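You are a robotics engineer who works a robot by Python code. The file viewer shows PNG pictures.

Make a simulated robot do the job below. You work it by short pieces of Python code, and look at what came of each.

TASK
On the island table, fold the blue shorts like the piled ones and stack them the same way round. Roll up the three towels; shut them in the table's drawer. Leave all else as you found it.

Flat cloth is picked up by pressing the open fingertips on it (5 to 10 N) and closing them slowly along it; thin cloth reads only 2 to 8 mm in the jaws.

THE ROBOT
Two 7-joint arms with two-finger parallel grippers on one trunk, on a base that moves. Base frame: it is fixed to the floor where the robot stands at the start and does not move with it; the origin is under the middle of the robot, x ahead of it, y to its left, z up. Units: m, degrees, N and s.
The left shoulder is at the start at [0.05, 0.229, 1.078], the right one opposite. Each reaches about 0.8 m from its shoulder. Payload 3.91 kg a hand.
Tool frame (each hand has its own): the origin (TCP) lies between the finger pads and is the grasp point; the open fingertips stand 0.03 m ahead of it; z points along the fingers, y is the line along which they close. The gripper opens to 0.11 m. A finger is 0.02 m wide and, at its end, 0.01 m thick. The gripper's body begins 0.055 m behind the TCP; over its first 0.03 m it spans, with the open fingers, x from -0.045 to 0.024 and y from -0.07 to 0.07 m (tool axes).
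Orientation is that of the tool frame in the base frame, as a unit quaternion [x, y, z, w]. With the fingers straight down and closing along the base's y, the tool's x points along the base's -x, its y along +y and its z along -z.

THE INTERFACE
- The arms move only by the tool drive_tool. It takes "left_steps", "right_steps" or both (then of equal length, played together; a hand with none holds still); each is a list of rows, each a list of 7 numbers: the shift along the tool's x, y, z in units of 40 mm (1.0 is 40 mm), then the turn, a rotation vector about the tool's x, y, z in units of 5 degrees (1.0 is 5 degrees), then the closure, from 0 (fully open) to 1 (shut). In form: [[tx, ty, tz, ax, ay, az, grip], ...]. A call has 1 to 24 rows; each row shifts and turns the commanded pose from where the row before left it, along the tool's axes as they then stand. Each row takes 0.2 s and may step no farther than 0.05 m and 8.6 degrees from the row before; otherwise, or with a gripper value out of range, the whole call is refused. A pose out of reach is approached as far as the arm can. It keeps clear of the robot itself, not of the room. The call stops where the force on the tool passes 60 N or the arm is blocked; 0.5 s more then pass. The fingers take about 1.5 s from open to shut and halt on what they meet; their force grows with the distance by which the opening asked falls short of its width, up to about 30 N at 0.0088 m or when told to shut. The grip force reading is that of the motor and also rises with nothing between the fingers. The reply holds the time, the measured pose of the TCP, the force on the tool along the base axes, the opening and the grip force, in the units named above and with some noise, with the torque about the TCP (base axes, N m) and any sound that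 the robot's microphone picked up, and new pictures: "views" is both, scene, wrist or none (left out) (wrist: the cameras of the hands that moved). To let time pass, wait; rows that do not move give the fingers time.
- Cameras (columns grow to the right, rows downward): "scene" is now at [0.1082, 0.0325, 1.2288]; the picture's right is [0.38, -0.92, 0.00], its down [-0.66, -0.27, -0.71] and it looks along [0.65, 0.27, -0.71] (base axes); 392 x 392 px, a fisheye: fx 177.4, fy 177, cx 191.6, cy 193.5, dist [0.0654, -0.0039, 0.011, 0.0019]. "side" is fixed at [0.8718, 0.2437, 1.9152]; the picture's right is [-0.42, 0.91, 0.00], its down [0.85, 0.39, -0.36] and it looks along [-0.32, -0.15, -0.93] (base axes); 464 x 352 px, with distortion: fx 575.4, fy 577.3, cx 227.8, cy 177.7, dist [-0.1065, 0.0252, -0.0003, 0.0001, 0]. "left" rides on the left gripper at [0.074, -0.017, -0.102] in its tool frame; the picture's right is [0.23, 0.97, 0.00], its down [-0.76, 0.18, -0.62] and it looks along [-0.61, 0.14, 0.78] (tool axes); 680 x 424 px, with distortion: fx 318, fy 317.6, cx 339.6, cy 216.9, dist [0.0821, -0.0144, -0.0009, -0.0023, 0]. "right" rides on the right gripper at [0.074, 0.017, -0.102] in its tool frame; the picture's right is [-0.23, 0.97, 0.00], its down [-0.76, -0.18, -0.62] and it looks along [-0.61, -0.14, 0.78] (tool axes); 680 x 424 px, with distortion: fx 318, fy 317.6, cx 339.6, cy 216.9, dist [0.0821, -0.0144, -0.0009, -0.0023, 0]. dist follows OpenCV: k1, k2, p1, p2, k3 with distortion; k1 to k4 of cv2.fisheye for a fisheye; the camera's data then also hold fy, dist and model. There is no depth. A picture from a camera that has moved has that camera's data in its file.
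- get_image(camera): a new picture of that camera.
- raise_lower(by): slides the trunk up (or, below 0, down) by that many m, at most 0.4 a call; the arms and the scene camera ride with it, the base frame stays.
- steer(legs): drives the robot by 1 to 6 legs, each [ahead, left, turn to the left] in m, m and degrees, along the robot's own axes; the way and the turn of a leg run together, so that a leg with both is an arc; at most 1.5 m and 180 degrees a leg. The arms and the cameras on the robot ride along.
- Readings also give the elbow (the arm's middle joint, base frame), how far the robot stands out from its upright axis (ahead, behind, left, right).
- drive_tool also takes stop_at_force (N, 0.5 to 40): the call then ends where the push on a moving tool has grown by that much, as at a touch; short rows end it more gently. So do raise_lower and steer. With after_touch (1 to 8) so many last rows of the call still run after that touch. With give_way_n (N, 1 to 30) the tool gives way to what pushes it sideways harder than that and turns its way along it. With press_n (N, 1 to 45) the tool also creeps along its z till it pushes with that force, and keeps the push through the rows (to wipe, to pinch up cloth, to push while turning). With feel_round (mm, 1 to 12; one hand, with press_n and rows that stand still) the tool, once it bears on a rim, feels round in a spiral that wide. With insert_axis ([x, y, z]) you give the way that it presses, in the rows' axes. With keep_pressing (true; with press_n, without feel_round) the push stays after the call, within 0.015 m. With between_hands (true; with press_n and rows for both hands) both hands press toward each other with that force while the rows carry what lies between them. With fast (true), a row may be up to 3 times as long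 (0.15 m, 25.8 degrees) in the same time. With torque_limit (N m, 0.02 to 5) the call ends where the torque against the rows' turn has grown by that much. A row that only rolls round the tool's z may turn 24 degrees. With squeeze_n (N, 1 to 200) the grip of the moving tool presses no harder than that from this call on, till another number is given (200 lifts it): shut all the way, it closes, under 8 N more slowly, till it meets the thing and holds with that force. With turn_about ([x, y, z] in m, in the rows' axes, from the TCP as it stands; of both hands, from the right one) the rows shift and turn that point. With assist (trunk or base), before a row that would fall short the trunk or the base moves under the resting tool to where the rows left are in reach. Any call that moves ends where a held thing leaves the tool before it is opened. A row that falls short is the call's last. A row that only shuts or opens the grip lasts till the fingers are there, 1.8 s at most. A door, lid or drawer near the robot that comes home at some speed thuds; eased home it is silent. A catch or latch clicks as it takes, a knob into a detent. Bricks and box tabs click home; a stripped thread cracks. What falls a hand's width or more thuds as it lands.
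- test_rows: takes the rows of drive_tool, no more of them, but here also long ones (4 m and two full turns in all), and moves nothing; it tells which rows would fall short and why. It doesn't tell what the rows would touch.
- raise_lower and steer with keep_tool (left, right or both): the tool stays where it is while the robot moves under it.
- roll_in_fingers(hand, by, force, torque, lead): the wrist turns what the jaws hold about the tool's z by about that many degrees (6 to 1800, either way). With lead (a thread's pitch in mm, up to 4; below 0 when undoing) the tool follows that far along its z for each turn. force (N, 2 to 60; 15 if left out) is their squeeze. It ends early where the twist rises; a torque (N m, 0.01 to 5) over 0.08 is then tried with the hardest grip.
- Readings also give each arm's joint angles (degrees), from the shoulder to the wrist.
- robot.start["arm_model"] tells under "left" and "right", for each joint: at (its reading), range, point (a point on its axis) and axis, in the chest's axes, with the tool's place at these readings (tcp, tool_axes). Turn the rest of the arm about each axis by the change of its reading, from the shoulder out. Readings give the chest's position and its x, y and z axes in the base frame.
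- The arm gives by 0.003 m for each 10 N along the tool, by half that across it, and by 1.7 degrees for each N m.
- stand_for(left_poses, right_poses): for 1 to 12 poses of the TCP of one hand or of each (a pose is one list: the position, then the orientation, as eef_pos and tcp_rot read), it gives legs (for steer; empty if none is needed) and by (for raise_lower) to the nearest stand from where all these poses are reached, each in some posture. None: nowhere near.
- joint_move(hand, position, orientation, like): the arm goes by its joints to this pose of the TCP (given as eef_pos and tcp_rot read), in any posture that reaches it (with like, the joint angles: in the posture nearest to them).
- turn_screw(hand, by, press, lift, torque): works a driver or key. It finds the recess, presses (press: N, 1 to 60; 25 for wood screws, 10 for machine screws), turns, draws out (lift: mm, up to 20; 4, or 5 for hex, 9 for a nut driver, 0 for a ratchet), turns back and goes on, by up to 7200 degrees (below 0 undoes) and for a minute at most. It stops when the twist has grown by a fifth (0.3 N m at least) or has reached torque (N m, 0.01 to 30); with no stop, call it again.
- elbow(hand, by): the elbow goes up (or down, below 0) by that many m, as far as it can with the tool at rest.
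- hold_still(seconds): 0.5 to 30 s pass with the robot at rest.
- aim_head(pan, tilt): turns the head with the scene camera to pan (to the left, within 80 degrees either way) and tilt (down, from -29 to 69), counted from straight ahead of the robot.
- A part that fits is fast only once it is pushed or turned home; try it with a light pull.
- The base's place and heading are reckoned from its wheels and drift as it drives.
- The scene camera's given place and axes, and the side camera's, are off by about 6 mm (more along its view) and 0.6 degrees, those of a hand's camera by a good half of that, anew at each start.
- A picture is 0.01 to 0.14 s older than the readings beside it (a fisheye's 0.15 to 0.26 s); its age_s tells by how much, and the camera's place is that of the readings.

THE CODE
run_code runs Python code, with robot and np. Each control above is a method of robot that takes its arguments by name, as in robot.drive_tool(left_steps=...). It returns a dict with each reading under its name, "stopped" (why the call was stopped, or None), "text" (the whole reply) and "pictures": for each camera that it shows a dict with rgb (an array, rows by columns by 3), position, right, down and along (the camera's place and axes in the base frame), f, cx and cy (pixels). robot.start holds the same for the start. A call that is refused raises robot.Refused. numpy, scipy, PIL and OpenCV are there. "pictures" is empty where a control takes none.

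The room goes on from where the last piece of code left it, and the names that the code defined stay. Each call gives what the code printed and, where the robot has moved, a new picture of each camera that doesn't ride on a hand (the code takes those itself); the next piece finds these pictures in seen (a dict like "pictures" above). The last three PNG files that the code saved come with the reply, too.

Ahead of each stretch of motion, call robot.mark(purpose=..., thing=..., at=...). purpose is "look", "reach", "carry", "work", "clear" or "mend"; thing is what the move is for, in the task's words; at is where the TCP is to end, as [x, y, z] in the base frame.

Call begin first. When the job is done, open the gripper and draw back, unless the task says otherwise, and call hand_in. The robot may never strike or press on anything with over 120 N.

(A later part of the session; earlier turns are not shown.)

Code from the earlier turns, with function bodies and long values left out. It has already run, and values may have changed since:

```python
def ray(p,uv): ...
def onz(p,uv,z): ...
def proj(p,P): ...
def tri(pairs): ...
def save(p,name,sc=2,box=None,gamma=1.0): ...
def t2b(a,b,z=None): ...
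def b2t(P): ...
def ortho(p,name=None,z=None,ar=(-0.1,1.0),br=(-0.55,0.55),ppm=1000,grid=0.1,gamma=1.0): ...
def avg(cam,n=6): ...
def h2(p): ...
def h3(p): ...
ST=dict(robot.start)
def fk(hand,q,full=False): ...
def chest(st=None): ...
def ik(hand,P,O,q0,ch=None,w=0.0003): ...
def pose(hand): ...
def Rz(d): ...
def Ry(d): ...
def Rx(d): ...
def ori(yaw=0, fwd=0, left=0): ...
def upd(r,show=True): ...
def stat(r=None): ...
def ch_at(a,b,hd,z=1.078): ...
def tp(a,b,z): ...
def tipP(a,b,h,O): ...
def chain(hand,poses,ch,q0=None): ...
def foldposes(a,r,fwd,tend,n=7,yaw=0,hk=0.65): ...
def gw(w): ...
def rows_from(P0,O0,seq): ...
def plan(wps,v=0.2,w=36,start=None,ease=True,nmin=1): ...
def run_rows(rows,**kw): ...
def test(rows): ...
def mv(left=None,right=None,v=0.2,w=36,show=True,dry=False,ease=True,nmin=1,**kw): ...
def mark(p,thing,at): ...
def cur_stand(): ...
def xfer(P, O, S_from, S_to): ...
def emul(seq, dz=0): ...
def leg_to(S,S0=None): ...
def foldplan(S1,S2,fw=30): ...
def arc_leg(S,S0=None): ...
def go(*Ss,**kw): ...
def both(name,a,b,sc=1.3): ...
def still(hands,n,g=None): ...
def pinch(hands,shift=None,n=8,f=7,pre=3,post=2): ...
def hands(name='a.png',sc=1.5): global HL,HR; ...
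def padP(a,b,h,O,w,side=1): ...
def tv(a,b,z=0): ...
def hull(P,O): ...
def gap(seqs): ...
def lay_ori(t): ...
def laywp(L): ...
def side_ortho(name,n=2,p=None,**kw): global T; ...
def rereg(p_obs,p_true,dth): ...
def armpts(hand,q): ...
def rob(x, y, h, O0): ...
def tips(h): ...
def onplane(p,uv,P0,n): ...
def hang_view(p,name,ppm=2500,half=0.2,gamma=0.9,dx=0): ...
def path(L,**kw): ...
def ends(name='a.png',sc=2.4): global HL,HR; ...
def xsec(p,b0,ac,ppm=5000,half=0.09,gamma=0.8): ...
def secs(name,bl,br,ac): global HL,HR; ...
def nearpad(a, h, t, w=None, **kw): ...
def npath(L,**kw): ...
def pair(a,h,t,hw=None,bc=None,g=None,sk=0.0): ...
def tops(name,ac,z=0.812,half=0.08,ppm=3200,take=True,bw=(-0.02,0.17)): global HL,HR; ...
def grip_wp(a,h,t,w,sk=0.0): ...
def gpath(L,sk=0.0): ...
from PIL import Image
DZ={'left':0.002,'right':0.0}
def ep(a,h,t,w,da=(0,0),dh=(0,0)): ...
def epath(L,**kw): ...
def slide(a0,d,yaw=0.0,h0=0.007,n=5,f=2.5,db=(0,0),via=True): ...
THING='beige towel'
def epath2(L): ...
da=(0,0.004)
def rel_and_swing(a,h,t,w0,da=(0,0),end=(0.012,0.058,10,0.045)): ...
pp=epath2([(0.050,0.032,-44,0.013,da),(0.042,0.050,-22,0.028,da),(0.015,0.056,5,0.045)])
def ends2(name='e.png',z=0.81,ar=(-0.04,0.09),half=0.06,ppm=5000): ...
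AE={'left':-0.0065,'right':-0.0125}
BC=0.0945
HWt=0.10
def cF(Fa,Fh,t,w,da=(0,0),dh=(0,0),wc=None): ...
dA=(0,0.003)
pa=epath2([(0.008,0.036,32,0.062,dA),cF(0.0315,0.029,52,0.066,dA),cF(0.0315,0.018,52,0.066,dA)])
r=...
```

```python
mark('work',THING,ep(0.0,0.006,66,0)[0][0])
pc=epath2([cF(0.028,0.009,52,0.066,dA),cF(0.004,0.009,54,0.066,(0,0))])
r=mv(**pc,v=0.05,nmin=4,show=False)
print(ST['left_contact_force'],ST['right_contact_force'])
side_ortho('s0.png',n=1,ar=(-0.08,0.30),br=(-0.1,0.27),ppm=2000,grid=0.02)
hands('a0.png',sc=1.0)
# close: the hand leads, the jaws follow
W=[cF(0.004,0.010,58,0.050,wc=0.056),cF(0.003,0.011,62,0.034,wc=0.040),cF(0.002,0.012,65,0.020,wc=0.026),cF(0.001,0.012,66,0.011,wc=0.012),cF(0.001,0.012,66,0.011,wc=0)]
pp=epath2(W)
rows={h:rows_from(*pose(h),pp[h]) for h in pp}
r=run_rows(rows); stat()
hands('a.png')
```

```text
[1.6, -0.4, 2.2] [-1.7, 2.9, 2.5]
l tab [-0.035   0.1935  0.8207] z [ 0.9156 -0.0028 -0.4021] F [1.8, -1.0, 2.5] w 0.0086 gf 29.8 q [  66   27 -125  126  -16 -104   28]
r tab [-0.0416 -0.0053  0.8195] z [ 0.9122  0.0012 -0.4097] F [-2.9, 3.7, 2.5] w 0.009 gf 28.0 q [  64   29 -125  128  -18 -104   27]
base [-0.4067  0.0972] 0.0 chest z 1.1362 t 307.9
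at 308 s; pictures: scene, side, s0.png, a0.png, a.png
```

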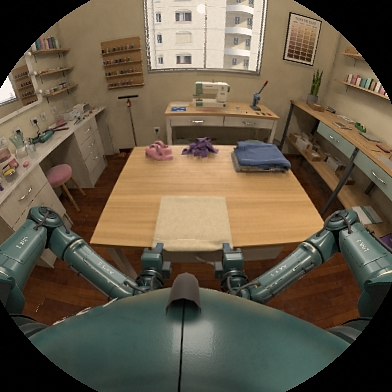

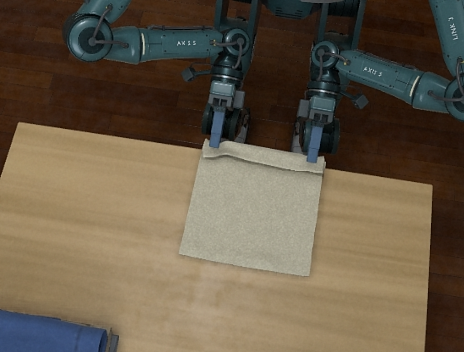

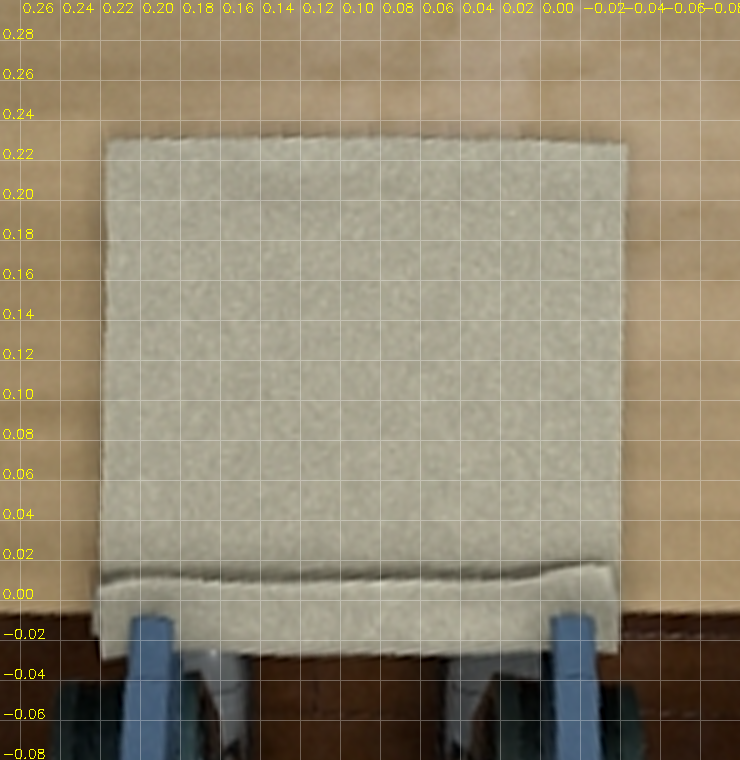

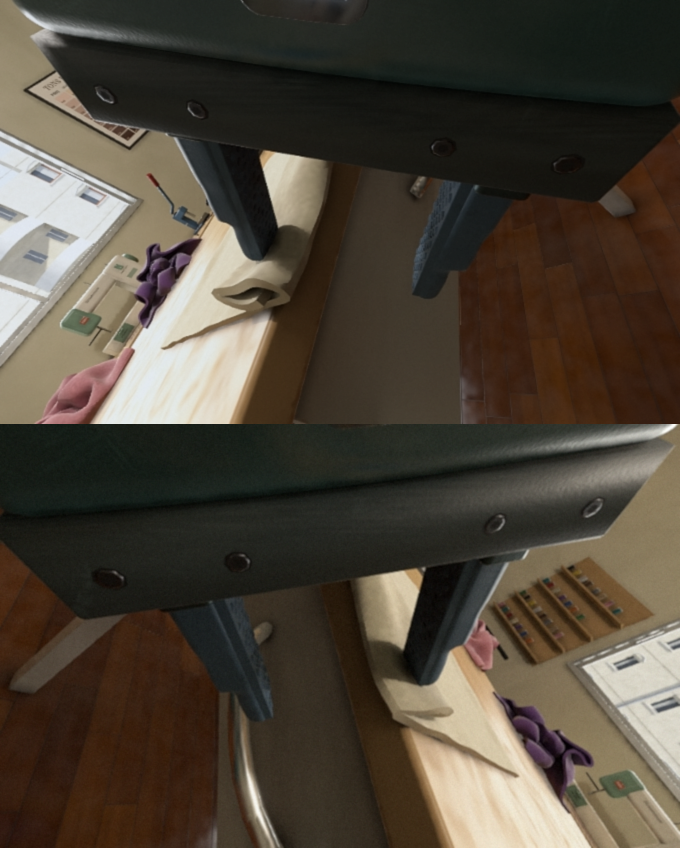

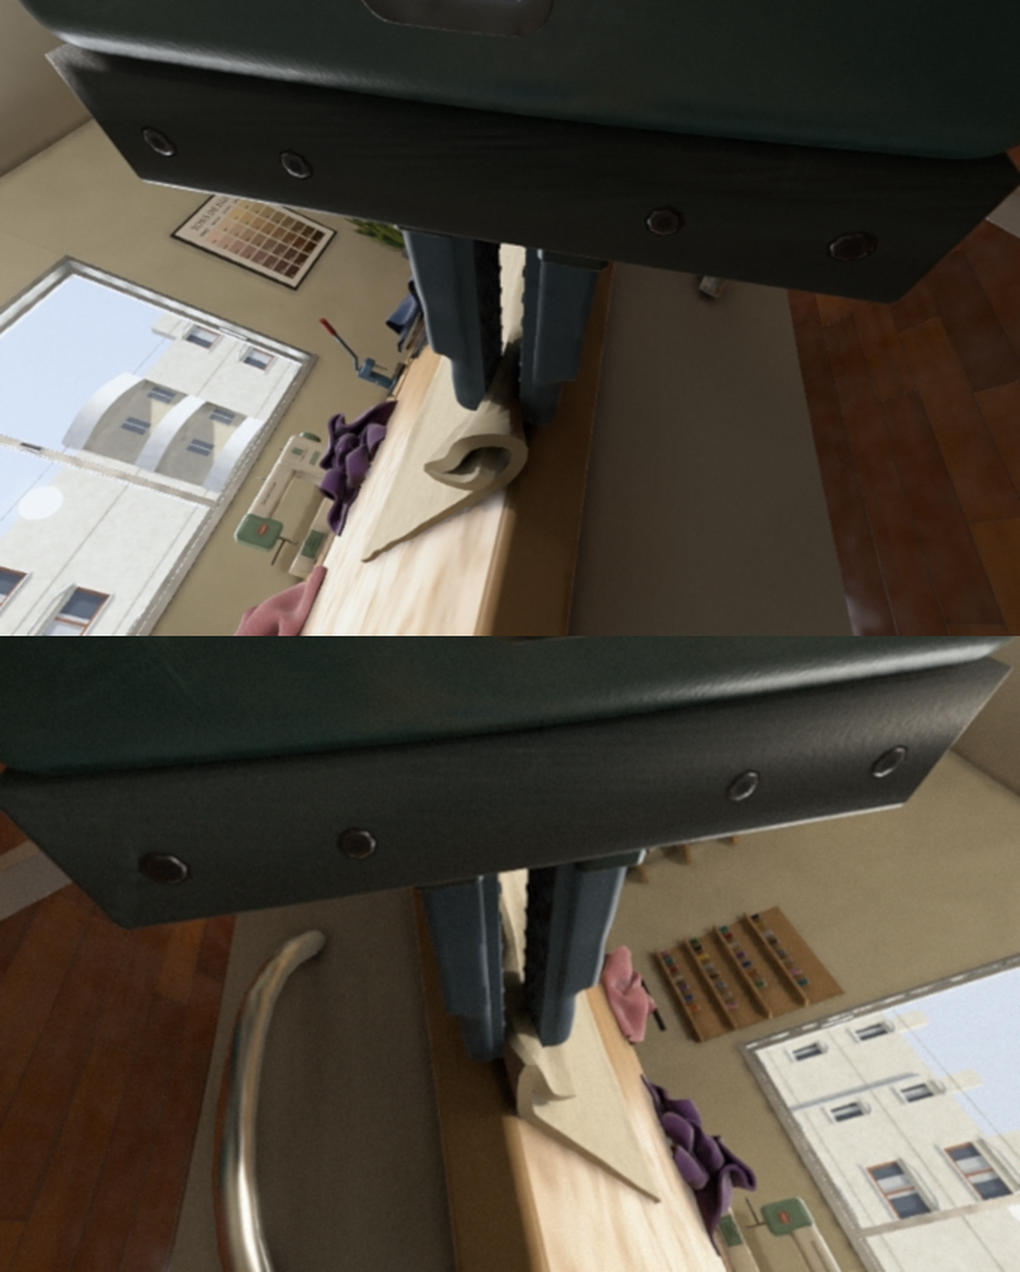

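```python
pf=epath2([(0.003,0.021,40,0),(0.011,0.031,0,0),(0.020,0.030,-35,0),(0.038,0.022,-47,0)])
r=mv(**pf,dry=True,w=42)
if 'every row' in r['text']:
    mark('work',THING,pf['left'][-1][0])
    r=mv(**pf,w=42)
hands('a.png')
p=avg('scene',2); save(p,'sc.png',8,box=(140,195,250,265),gamma=0.8)
side_ortho('s0.png',n=2,ar=(-0.08,0.26),br=(-0.1,0.27),ppm=2600,grid=0.02)
```

```text
15 rows: every row is in reach
l tab [0.0528 0.1944 0.844 ] z [-0.737  -0.0012 -0.6759] F [-0.5, -2.9, 2.5] w 0.0067 gf 25.3 q [  74    6  -92   38  109 -115  -54]
r tab [ 0.0471 -0.0054  0.8422] z [-0.7279  0.0008 -0.6857] F [1.5, 0.0, 3.0] w 0.0061 gf 20.0 q [  74    9  -91   44  109 -114  -51]
base [-0.4067  0.0972] 0.0 chest z 1.1375 t 311.3
  > left joints allow a turn about the tool's z of: [110.0, -230.0]
  > right joints allow a turn about the tool's z of: [230.0, -120.0]
  err left 0.8 mm 0.5 deg
  err right 0.5 mm 0.3 deg
at 311 s; pictures: scene, side, a.png, sc.png, s0.png
```

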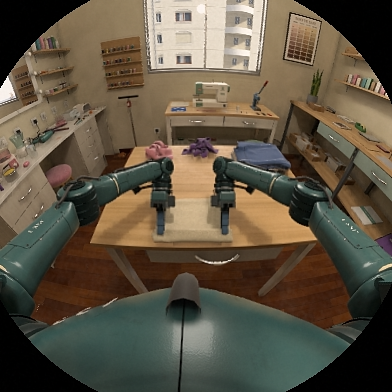

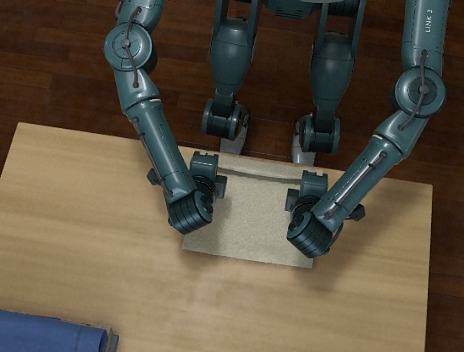

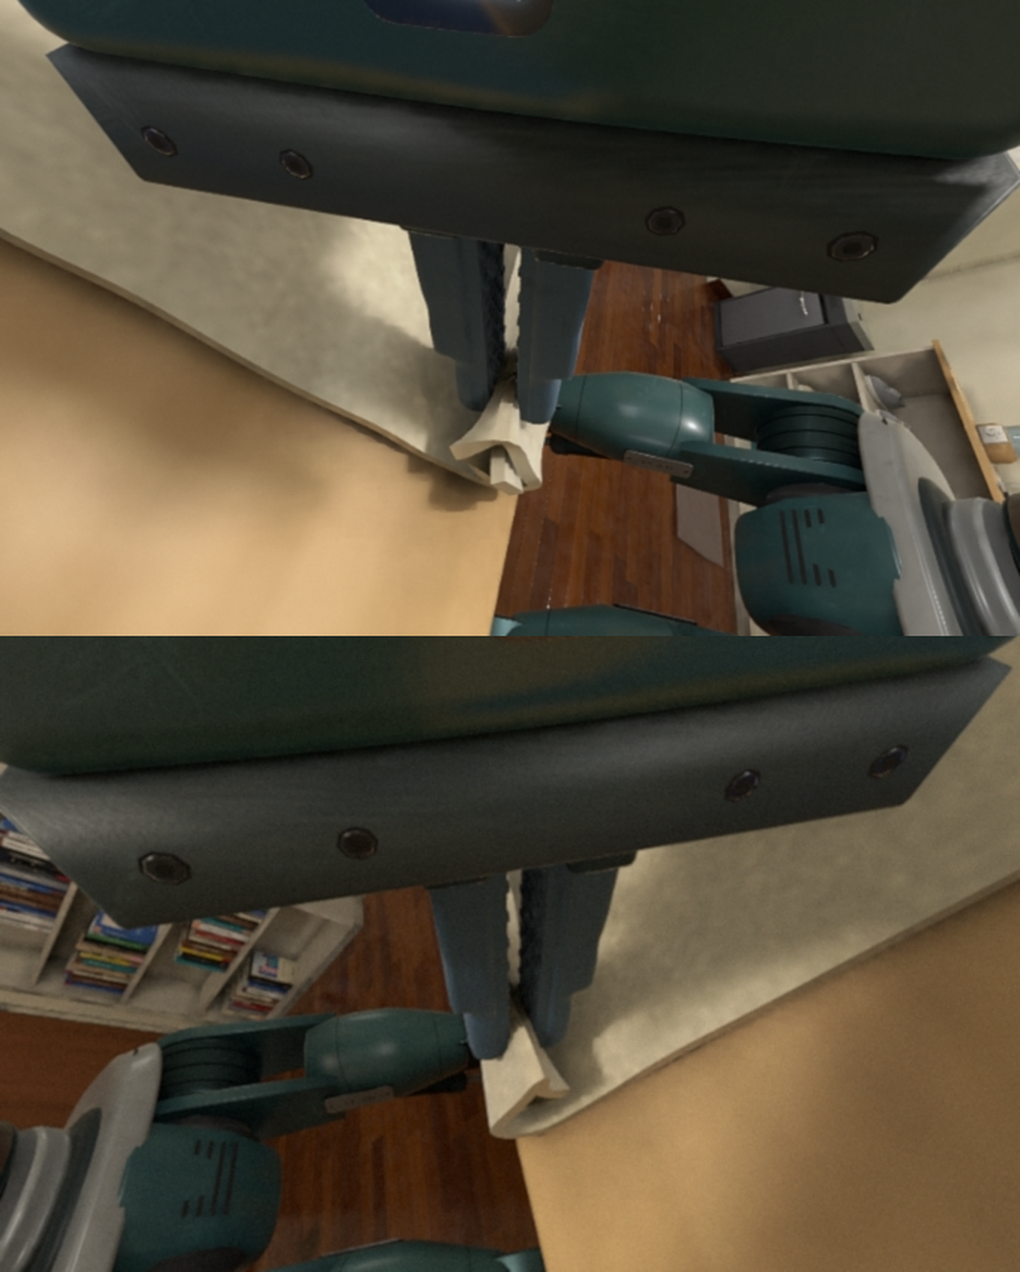

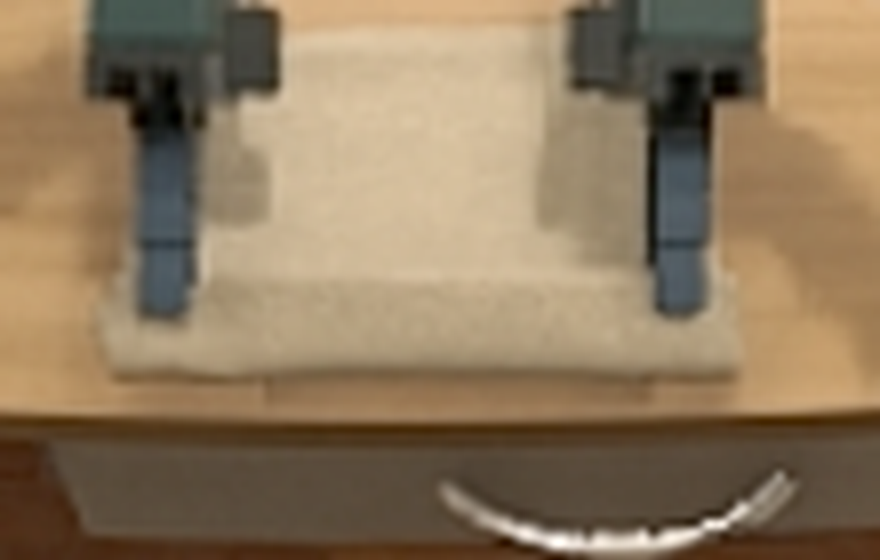

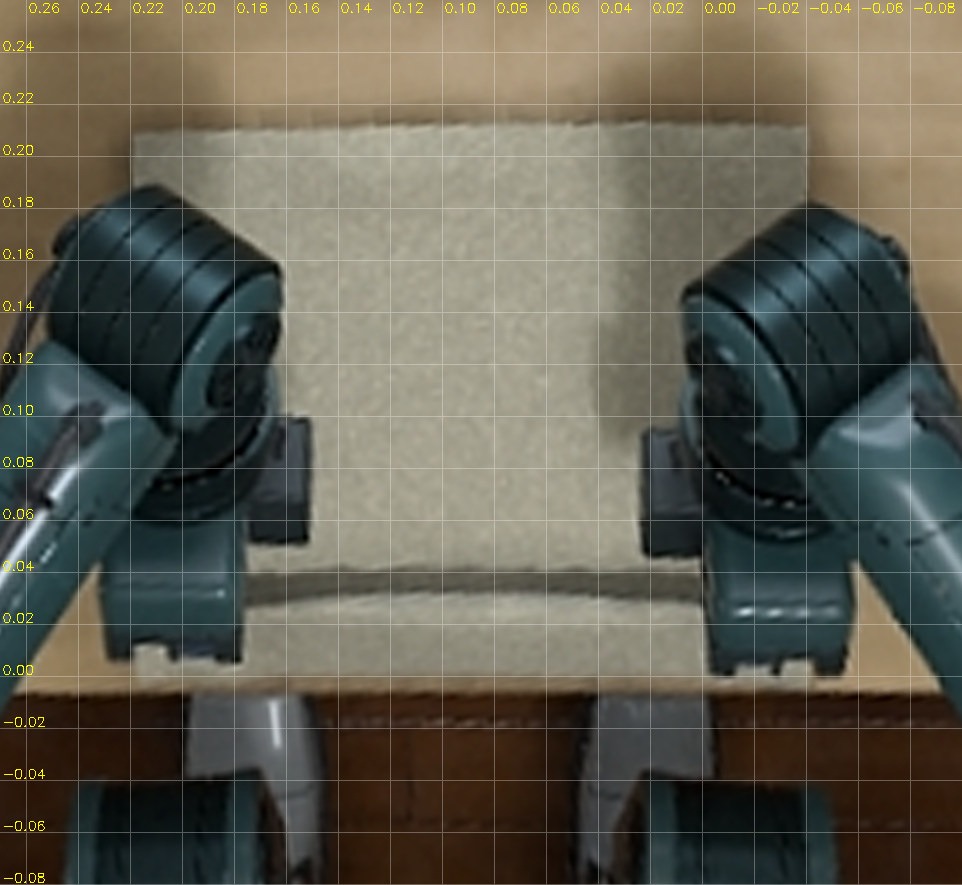

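```python
mark('clear',THING,ep(0.015,0.06,5,0.05)[0][0])
pp=epath2([(0.043,0.024,-46,0.012),(0.048,0.026,-45,0.018),(0.058,0.030,-42,0.018),(0.066,0.042,-36,0.018)])
rows={h:rows_from(*pose(h),pp[h]) for h in pp}
r=test(rows); print(r['text'][:200])
if 'every row' in r['text']:
    r=run_rows(rows)
    pp=epath2([(0.05,0.058,-18,0.035),(0.015,0.06,8,0.05)])
    r=mv(**pp,v=0.12,w=42)
hands('a.png')
side_ortho('s0.png',n=2,ar=(-0.08,0.26),br=(-0.1,0.27),ppm=2600,grid=0.02)
ends2()
```

```text
every row is in reach
l tab [0.0036 0.1952 0.8914] z [ 0.1452 -0.0027 -0.9894] F [0.0, -0.3, 0.1] w 0.0483 gf 0.0 q [ 86  34 -96 115  75 -82  -8]
r tab [-0.0018 -0.0057  0.8895] z [ 0.1397 -0.0015 -0.9902] F [-0.3, 0.0, -0.3] w 0.0506 gf 0.0 q [ 85  36 -96 116  74 -83  -8]
base [-0.4067  0.0972] 0.0 chest z 1.1379 t 314.9
  > left joints allow a turn about the tool's z of: [160.0, -190.0]
  > right joints allow a turn about the tool's z of: [190.0, -160.0]
  err left 1.0 mm 0.4 deg
  err right 0.3 mm 0.2 deg
at 315 s; pictures: scene, side, a.png, s0.png, e.png
```

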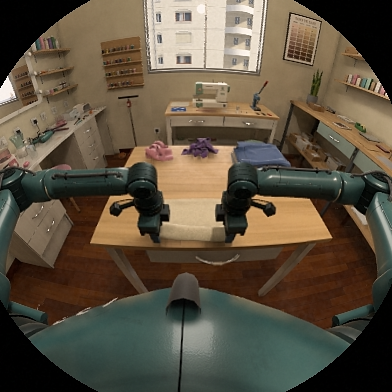

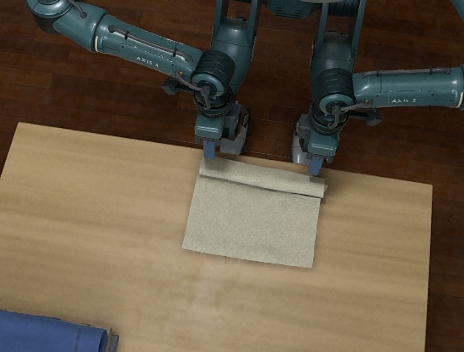

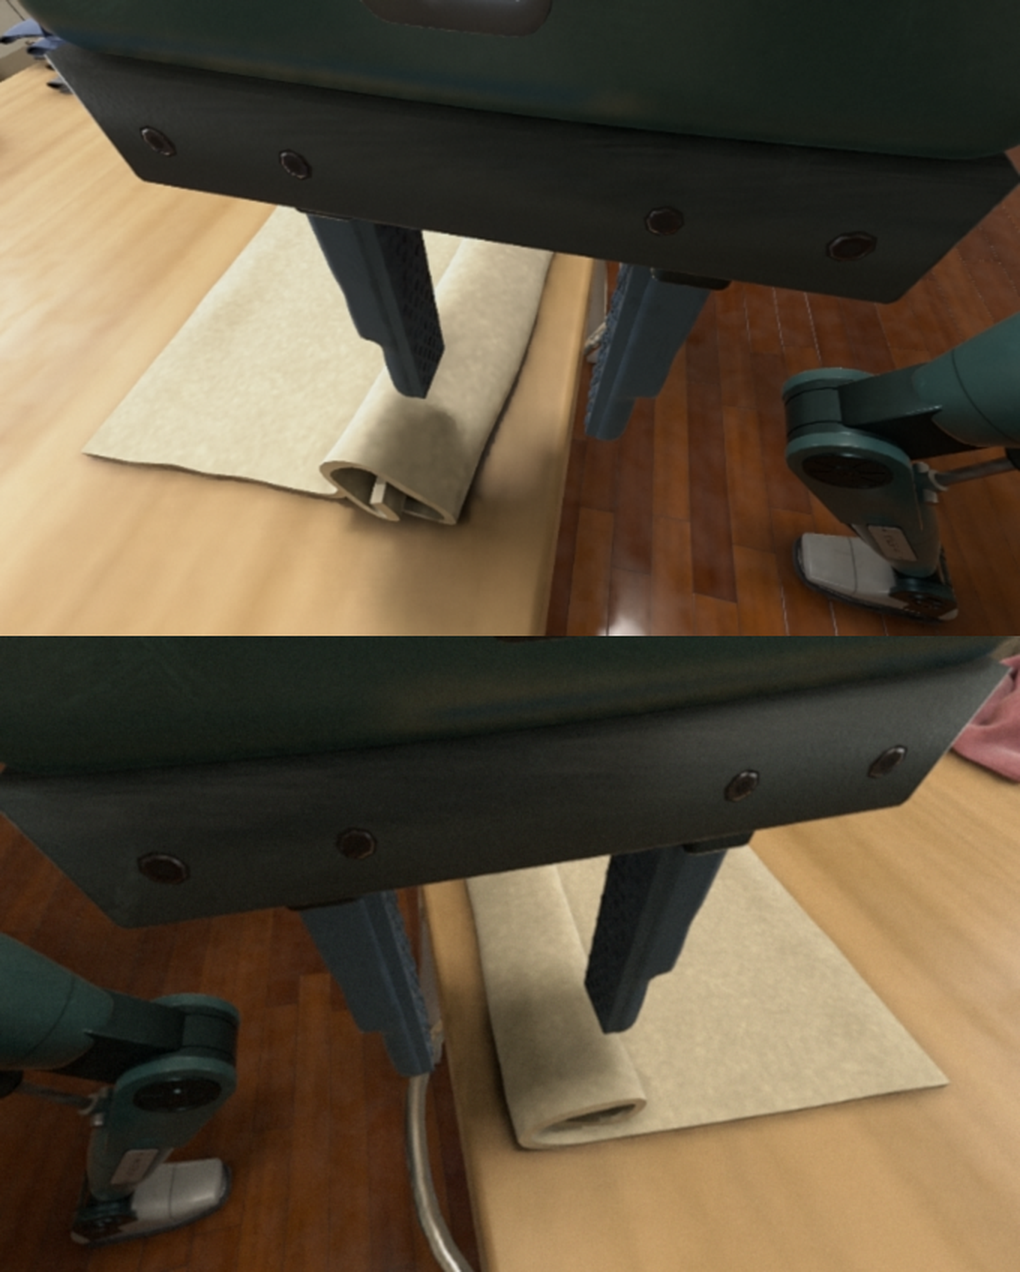

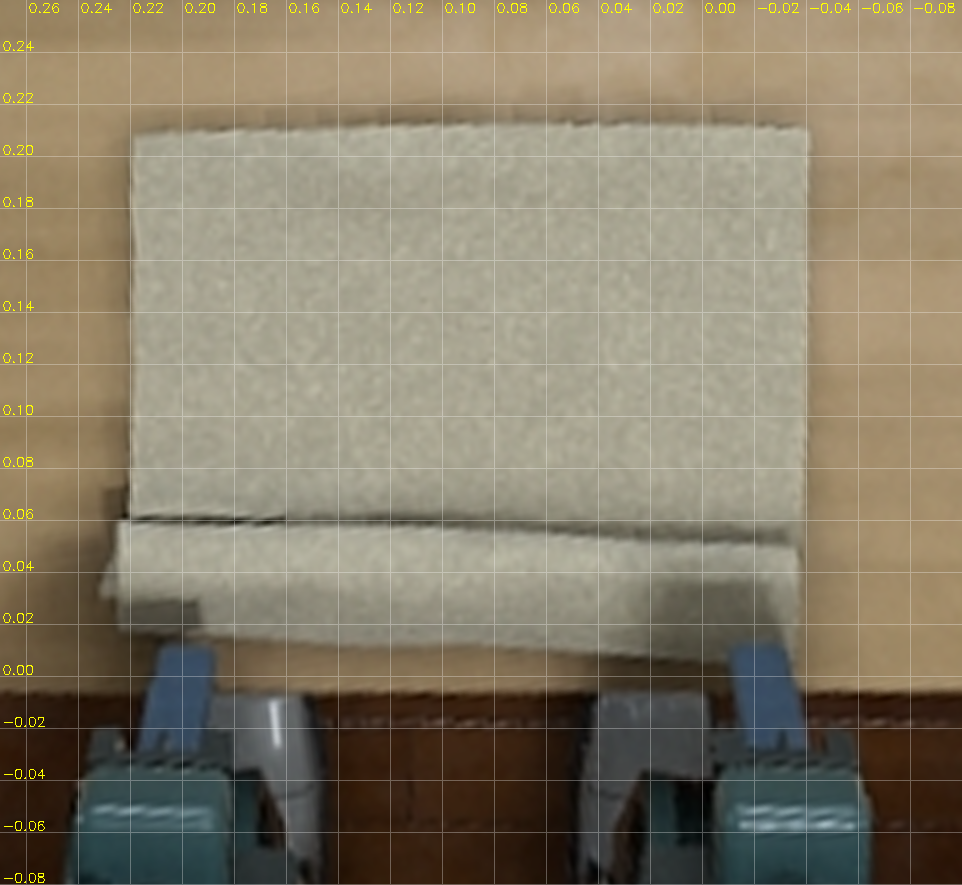

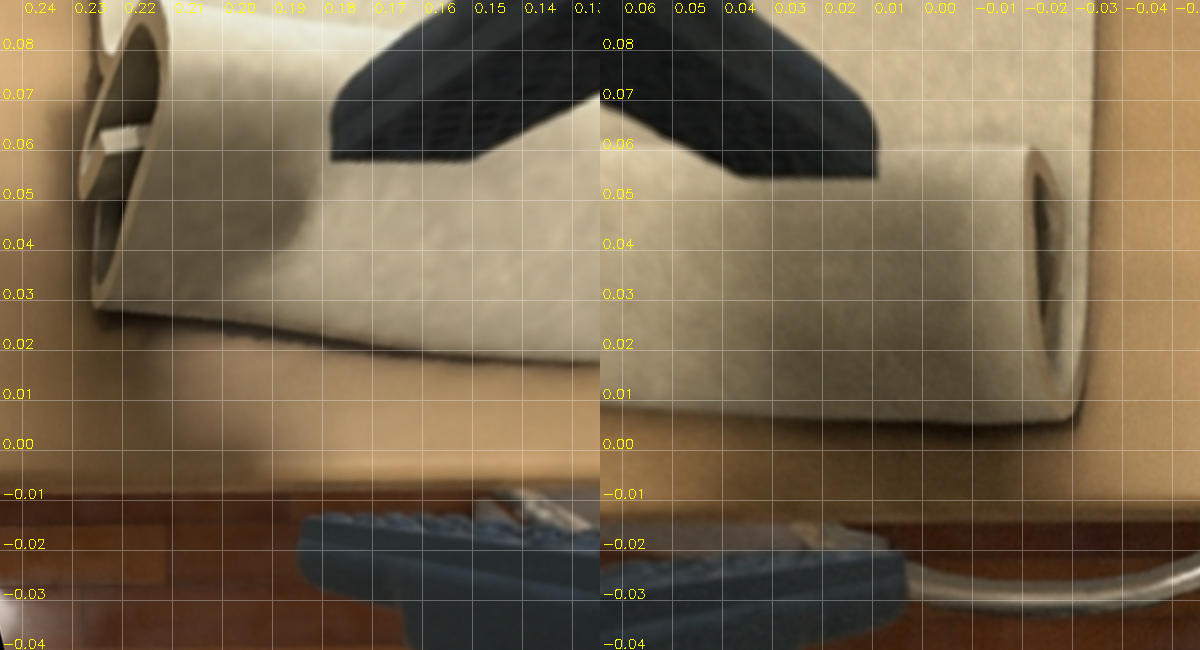

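```python
def Fpos(h):
    P,O=pose(h); w=ST[h+'_grip_width']; tip=P+0.03*O[:,2]; up=O[:,1]*np.sign(O[2,1])
    return b2t(tip+up*w/2)-np.array([AE[h],0,0.8+DZ[h]])
def draw_and_grip(Fa,top,hmin,wg):
    """upper fingers on the roll at Fa (left, right), draw it over the edge, shut"""
    m=max(Fa); t=50 if m<0.04 else 45
    w=min(0.10,(m+0.008)/np.cos(np.radians(t)))
    dA=(Fa[0]-m,Fa[1]-m)
    c0=cF(m,top+0.014,t,w,dA)
    pa=epath2([(c0[0]-0.002,max(0.035,c0[1]+0.03),t-17,w*0.9,dA),c0,cF(m,hmin+0.011,t,w,dA)])
    r=mv(**pa,dry=True,w=42)
    if 'every row' not in r['text']: return False
    mark('reach',THING,pa['left'][-1][0])
    mv(**pa,w=42,v=0.1,show=False)
    r=mv(**epath2([cF(m,hmin-0.003,t,w,dA)]),v=0.02,ease=False,stop_at_force=2.0,show=False)
    Fh=[Fpos(h)[2] for h in ('left','right')]; print('touch',r['stopped'] is not None,np.round(Fh,4),ST['left_contact_force'],ST['right_contact_force'])
    fh=np.mean(Fh)-0.0012
    mark('work',THING,ep(0.0,0.006,66,0)[0][0])
    w2=min(w,0.066)
    pc=epath2([cF(m-0.004,fh,t,w,dA),cF(0.004,fh,t+4,w,(0,0))])
    mv(**pc,v=0.06,nmin=4,show=False)
    print('drawn',ST['left_contact_force'],ST['right_contact_force'])
    n=max(4,int(np.ceil((w-wg)/0.014)))
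    W=[]
    for i in range(1,n+1):
        k=i/n; wi=w+(wg-w)*k
        W.append(cF(0.004-0.003*k,fh+0.001+(max(wg,0.011)+0.001-fh)*k,t+4+(66-t-4)*min(1,k*1.2),wi,wc=wi+0.005*(i<n)))
    W.append(W[-1][:3]+(0,)+W[-1][4:])
    pp=epath2(W)
    run_rows({h:rows_from(*pose(h),pp[h]) for h in pp}); stat()
    return True
ok=draw_and_grip((0.030+0.022,0.019+0.022),0.028,0.011,0.012)
hands('a.png')
side_ortho('s0.png',n=2,ar=(-0.08,0.26),br=(-0.1,0.27),ppm=2000,grid=0.02)
```

```text
6 rows: every row is in reach
  err right 6.2 mm 0.3 deg
touch True [0.0135 0.0136] [1.0, -0.6, 1.2] [-2.2, 2.3, 1.9]
drawn [1.7, -0.7, 1.4] [-1.8, 2.5, 2.6]
l tab [-0.0354  0.1943  0.8233] z [ 0.9141 -0.0026 -0.4056] F [1.2, -0.8, 1.2] w 0.0067 gf 14.7 q [  63   29 -122  127  -18 -102   25]
r tab [-0.0413 -0.0059  0.8206] z [ 0.9143 -0.0018 -0.405 ] F [-3.1, 3.3, 3.8] w 0.0096 gf 28.5 q [  61   30 -122  128  -20 -103   24]
base [-0.4067  0.0972] 0.0 chest z 1.1372 t 326.4
at 326 s; pictures: scene, side, a.png, s0.png
```

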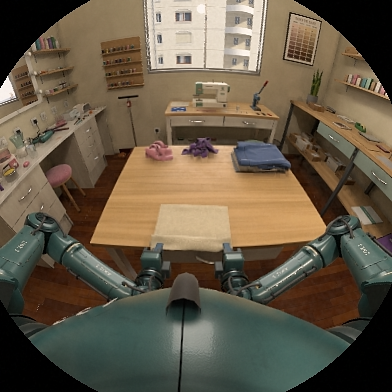

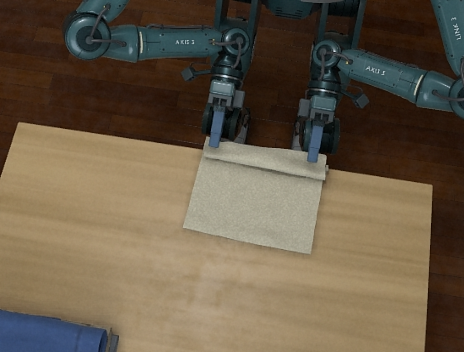

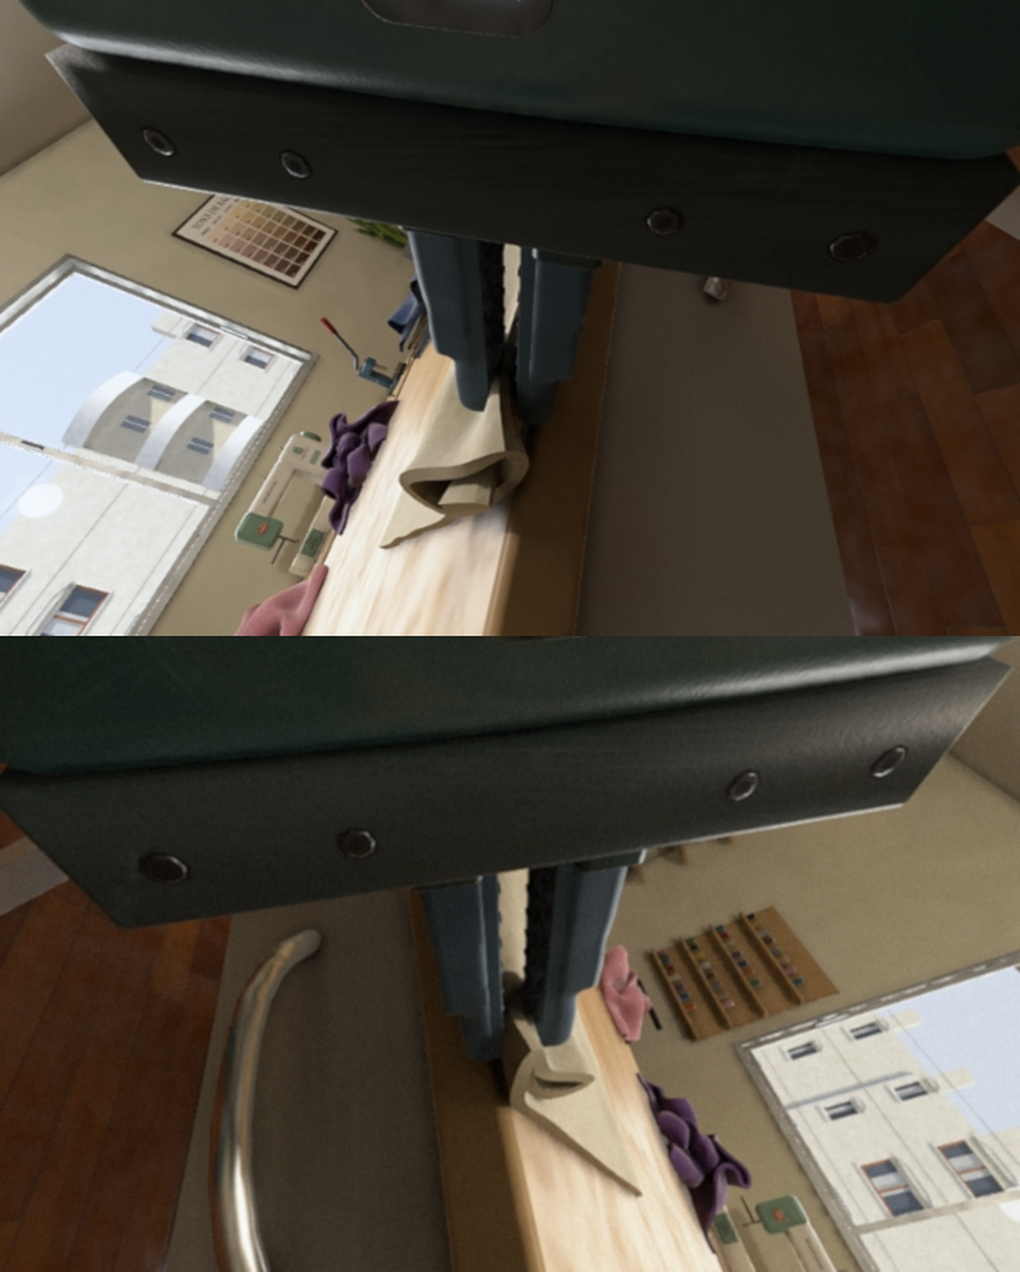

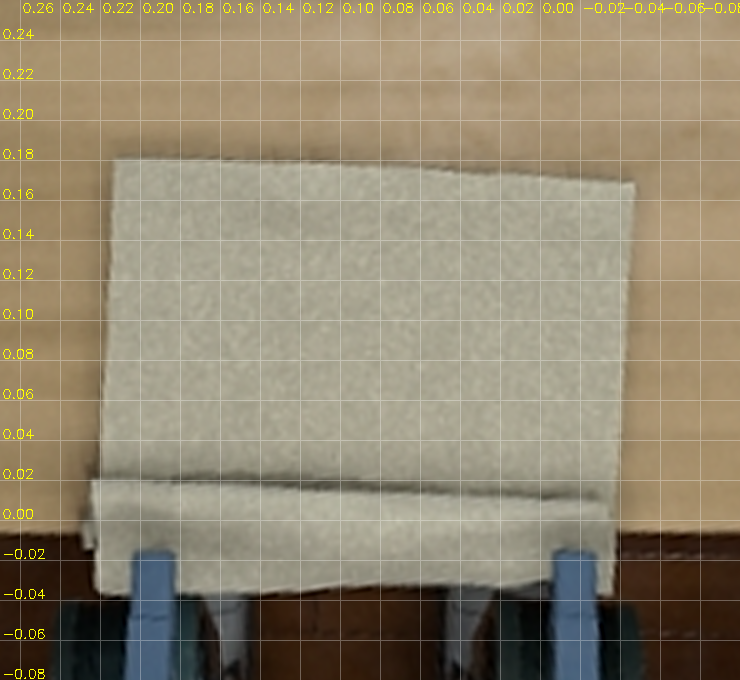

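```python
pf=epath2([(0.001,0.023,40,0,(0,0),(0.003,0)),(0.005,0.036,0,0,(0,0),(0.008,0)),(0.012,0.035,-36,0,(0.001,0),(0.008,0)),(0.032,0.027,-48,0,(0.008,0),(0.002,0))])
r=mv(**pf,dry=True,w=42)
if 'every row' in r['text']:
    mark('work',THING,pf['left'][-1][0])
    r=mv(**pf,w=42)
hands('a.png')
p=avg('scene',2); save(p,'sc.png',8,box=(140,195,250,265),gamma=0.8)
side_ortho('s0.png',n=2,ar=(-0.08,0.22),br=(-0.1,0.27),ppm=2600,grid=0.02)
```

```text
15 rows: every row is in reach
l tab [0.0562 0.1939 0.8508] z [-0.7437  0.0005 -0.6685] F [-0.8, -0.6, 1.1] w 0.0048 gf 29.9 q [  76    4  -96   36  113 -115  -55]
r tab [ 0.0417 -0.0052  0.8455] z [-0.7473  0.0022 -0.6645] F [1.3, -2.0, 1.9] w 0.008 gf 23.9 q [  76   10  -97   45  116 -112  -52]
base [-0.4067  0.0972] 0.0 chest z 1.1382 t 330.0
  > left joints allow a turn about the tool's z of: [110.0, -230.0]
  > right joints allow a turn about the tool's z of: [230.0, -120.0]
  err left 0.8 mm 0.2 deg
  err right 1.6 mm 0.7 deg
at 331 s; pictures: scene, side, a.png, sc.png, s0.png
```

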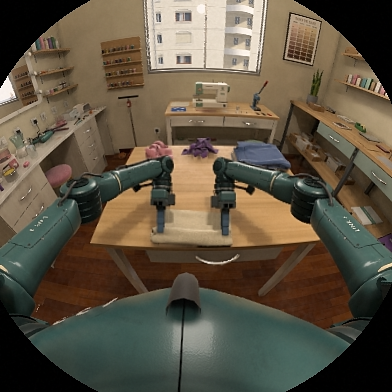

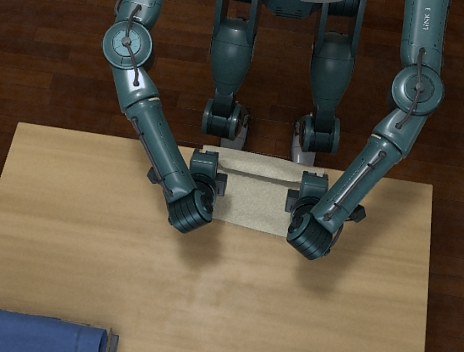

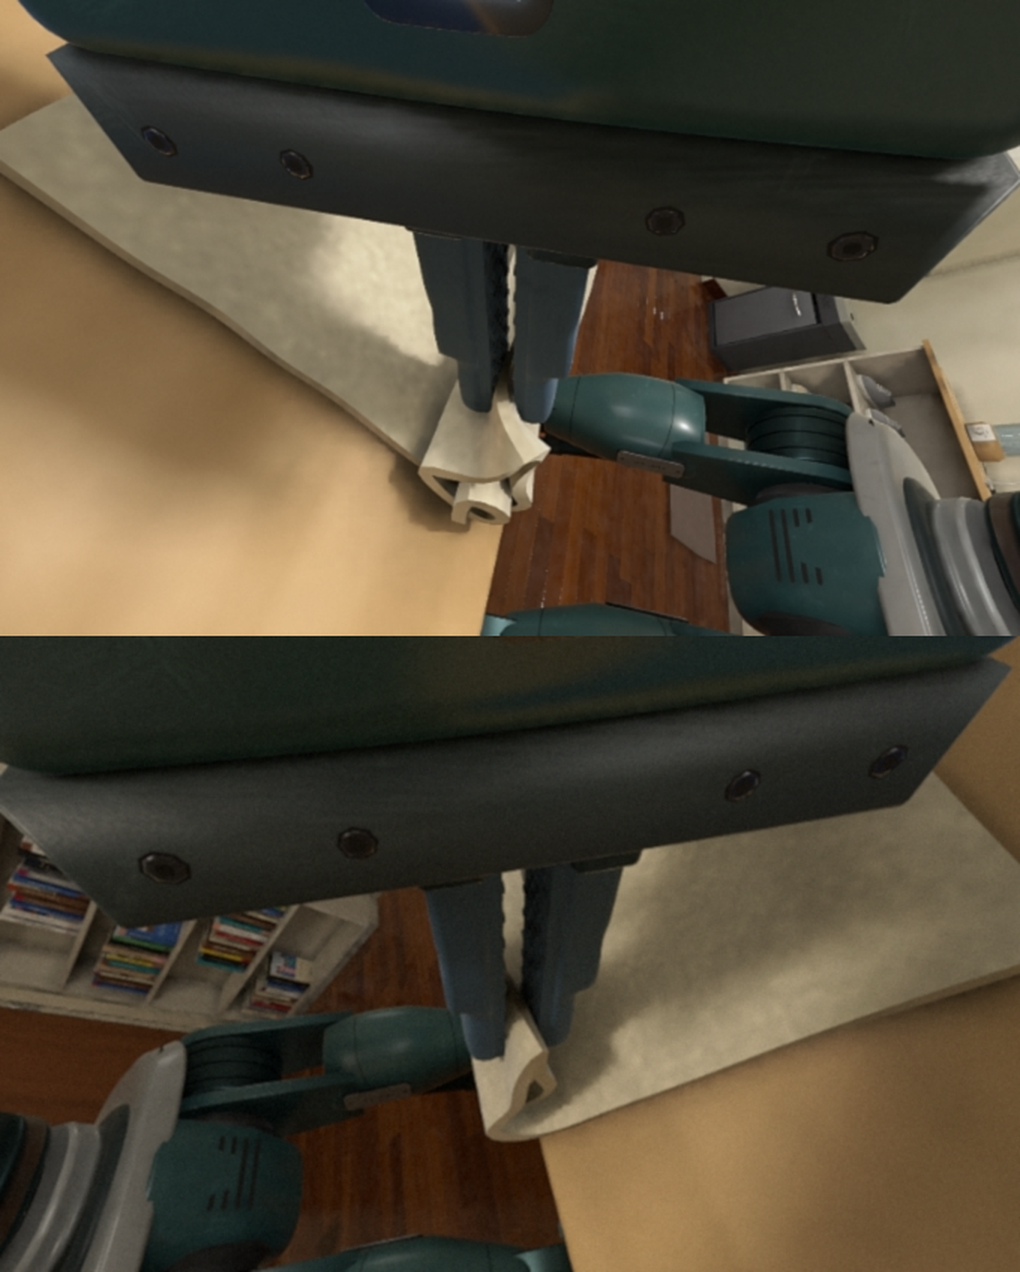

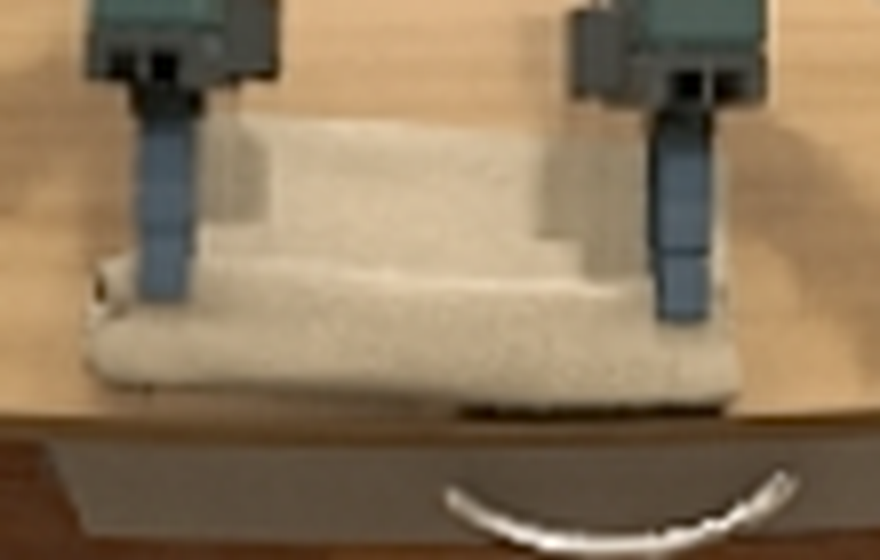

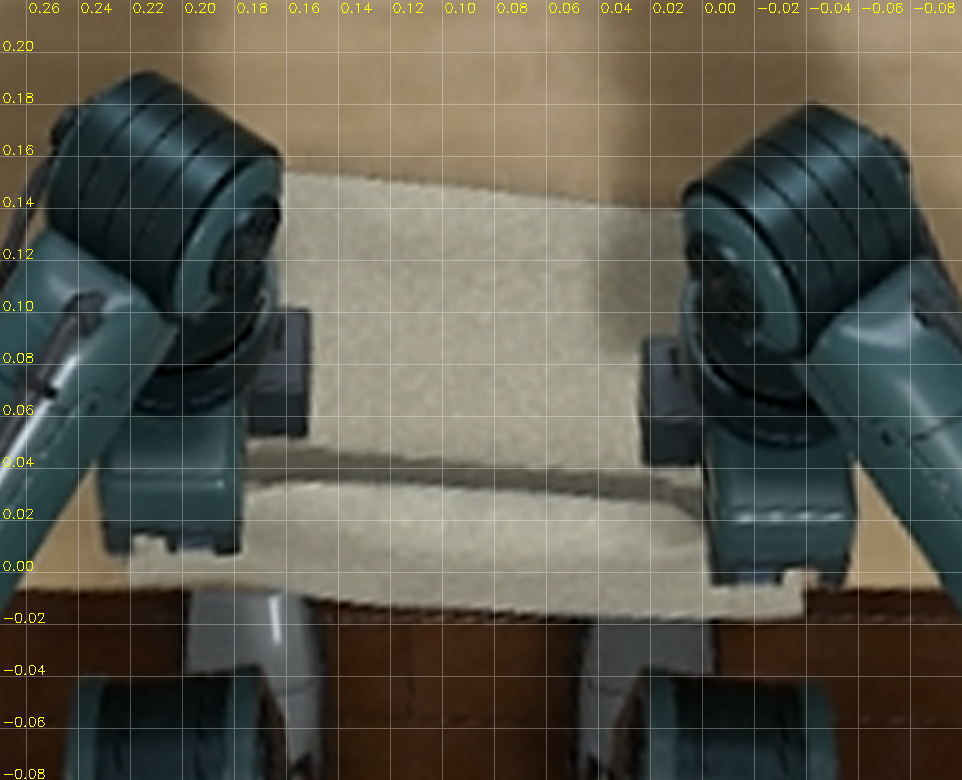

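```python
def release_over(a,h,t,w0,da=(0,0),dh=(0,0),top=0.064):
    mark('clear',THING,ep(0.015,top,8,0.06)[0][0])
    pp=epath2([(a+0.002,h+0.003,t+1,w0,da,dh),(a+0.005,h+0.005,t+2,w0,da,dh),(a+0.016,h+0.008,t+5,w0,da,dh),(a+0.025,h+0.020,t+11,w0,da,dh)])
    rows={k:rows_from(*pose(k),pp[k]) for k in pp}
    r=test(rows)
    if 'every row' not in r['text']: print(r['text']); return False
    p2=epath2([(a+0.012,top-0.002,-18,0.04),(0.015,top,8,0.06)])
    sq=plan(p2,v=0.12,w=42,start={k:(pp[k][-1][0],pp[k][-1][1]) for k in pp}) if False else None
    run_rows(rows)
    mv(**p2,v=0.12,w=42)
    return True
release_over(0.032,0.027,-48,0.02,(0.008,0),(0.002,0))
hands('a.png')
side_ortho('s0.png',n=2,ar=(-0.08,0.22),br=(-0.1,0.27),ppm=2600,grid=0.02)
ends2(z=0.812)
```

```text
l tab [0.0045 0.1947 0.8955] z [ 0.1414  0.0096 -0.9899] F [0.2, -0.3, 0.2] w 0.0598 gf 0.0 q [  90   34 -100  114   78  -80   -7]
r tab [-0.0018 -0.0053  0.8938] z [ 0.1353 -0.0024 -0.9908] F [-0.6, -0.1, -0.1] w 0.0605 gf 0.0 q [  90   35 -101  116   78  -79   -7]
base [-0.4067  0.0972] 0.0 chest z 1.1373 t 334.1
  > left joints allow a turn about the tool's z of: [160.0, -180.0]
  > right joints allow a turn about the tool's z of: [180.0, -160.0]
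  err left 0.3 mm 0.6 deg
  err right 0.3 mm 0.3 deg
at 334 s; pictures: scene, side, a.png, s0.png, e.png
```

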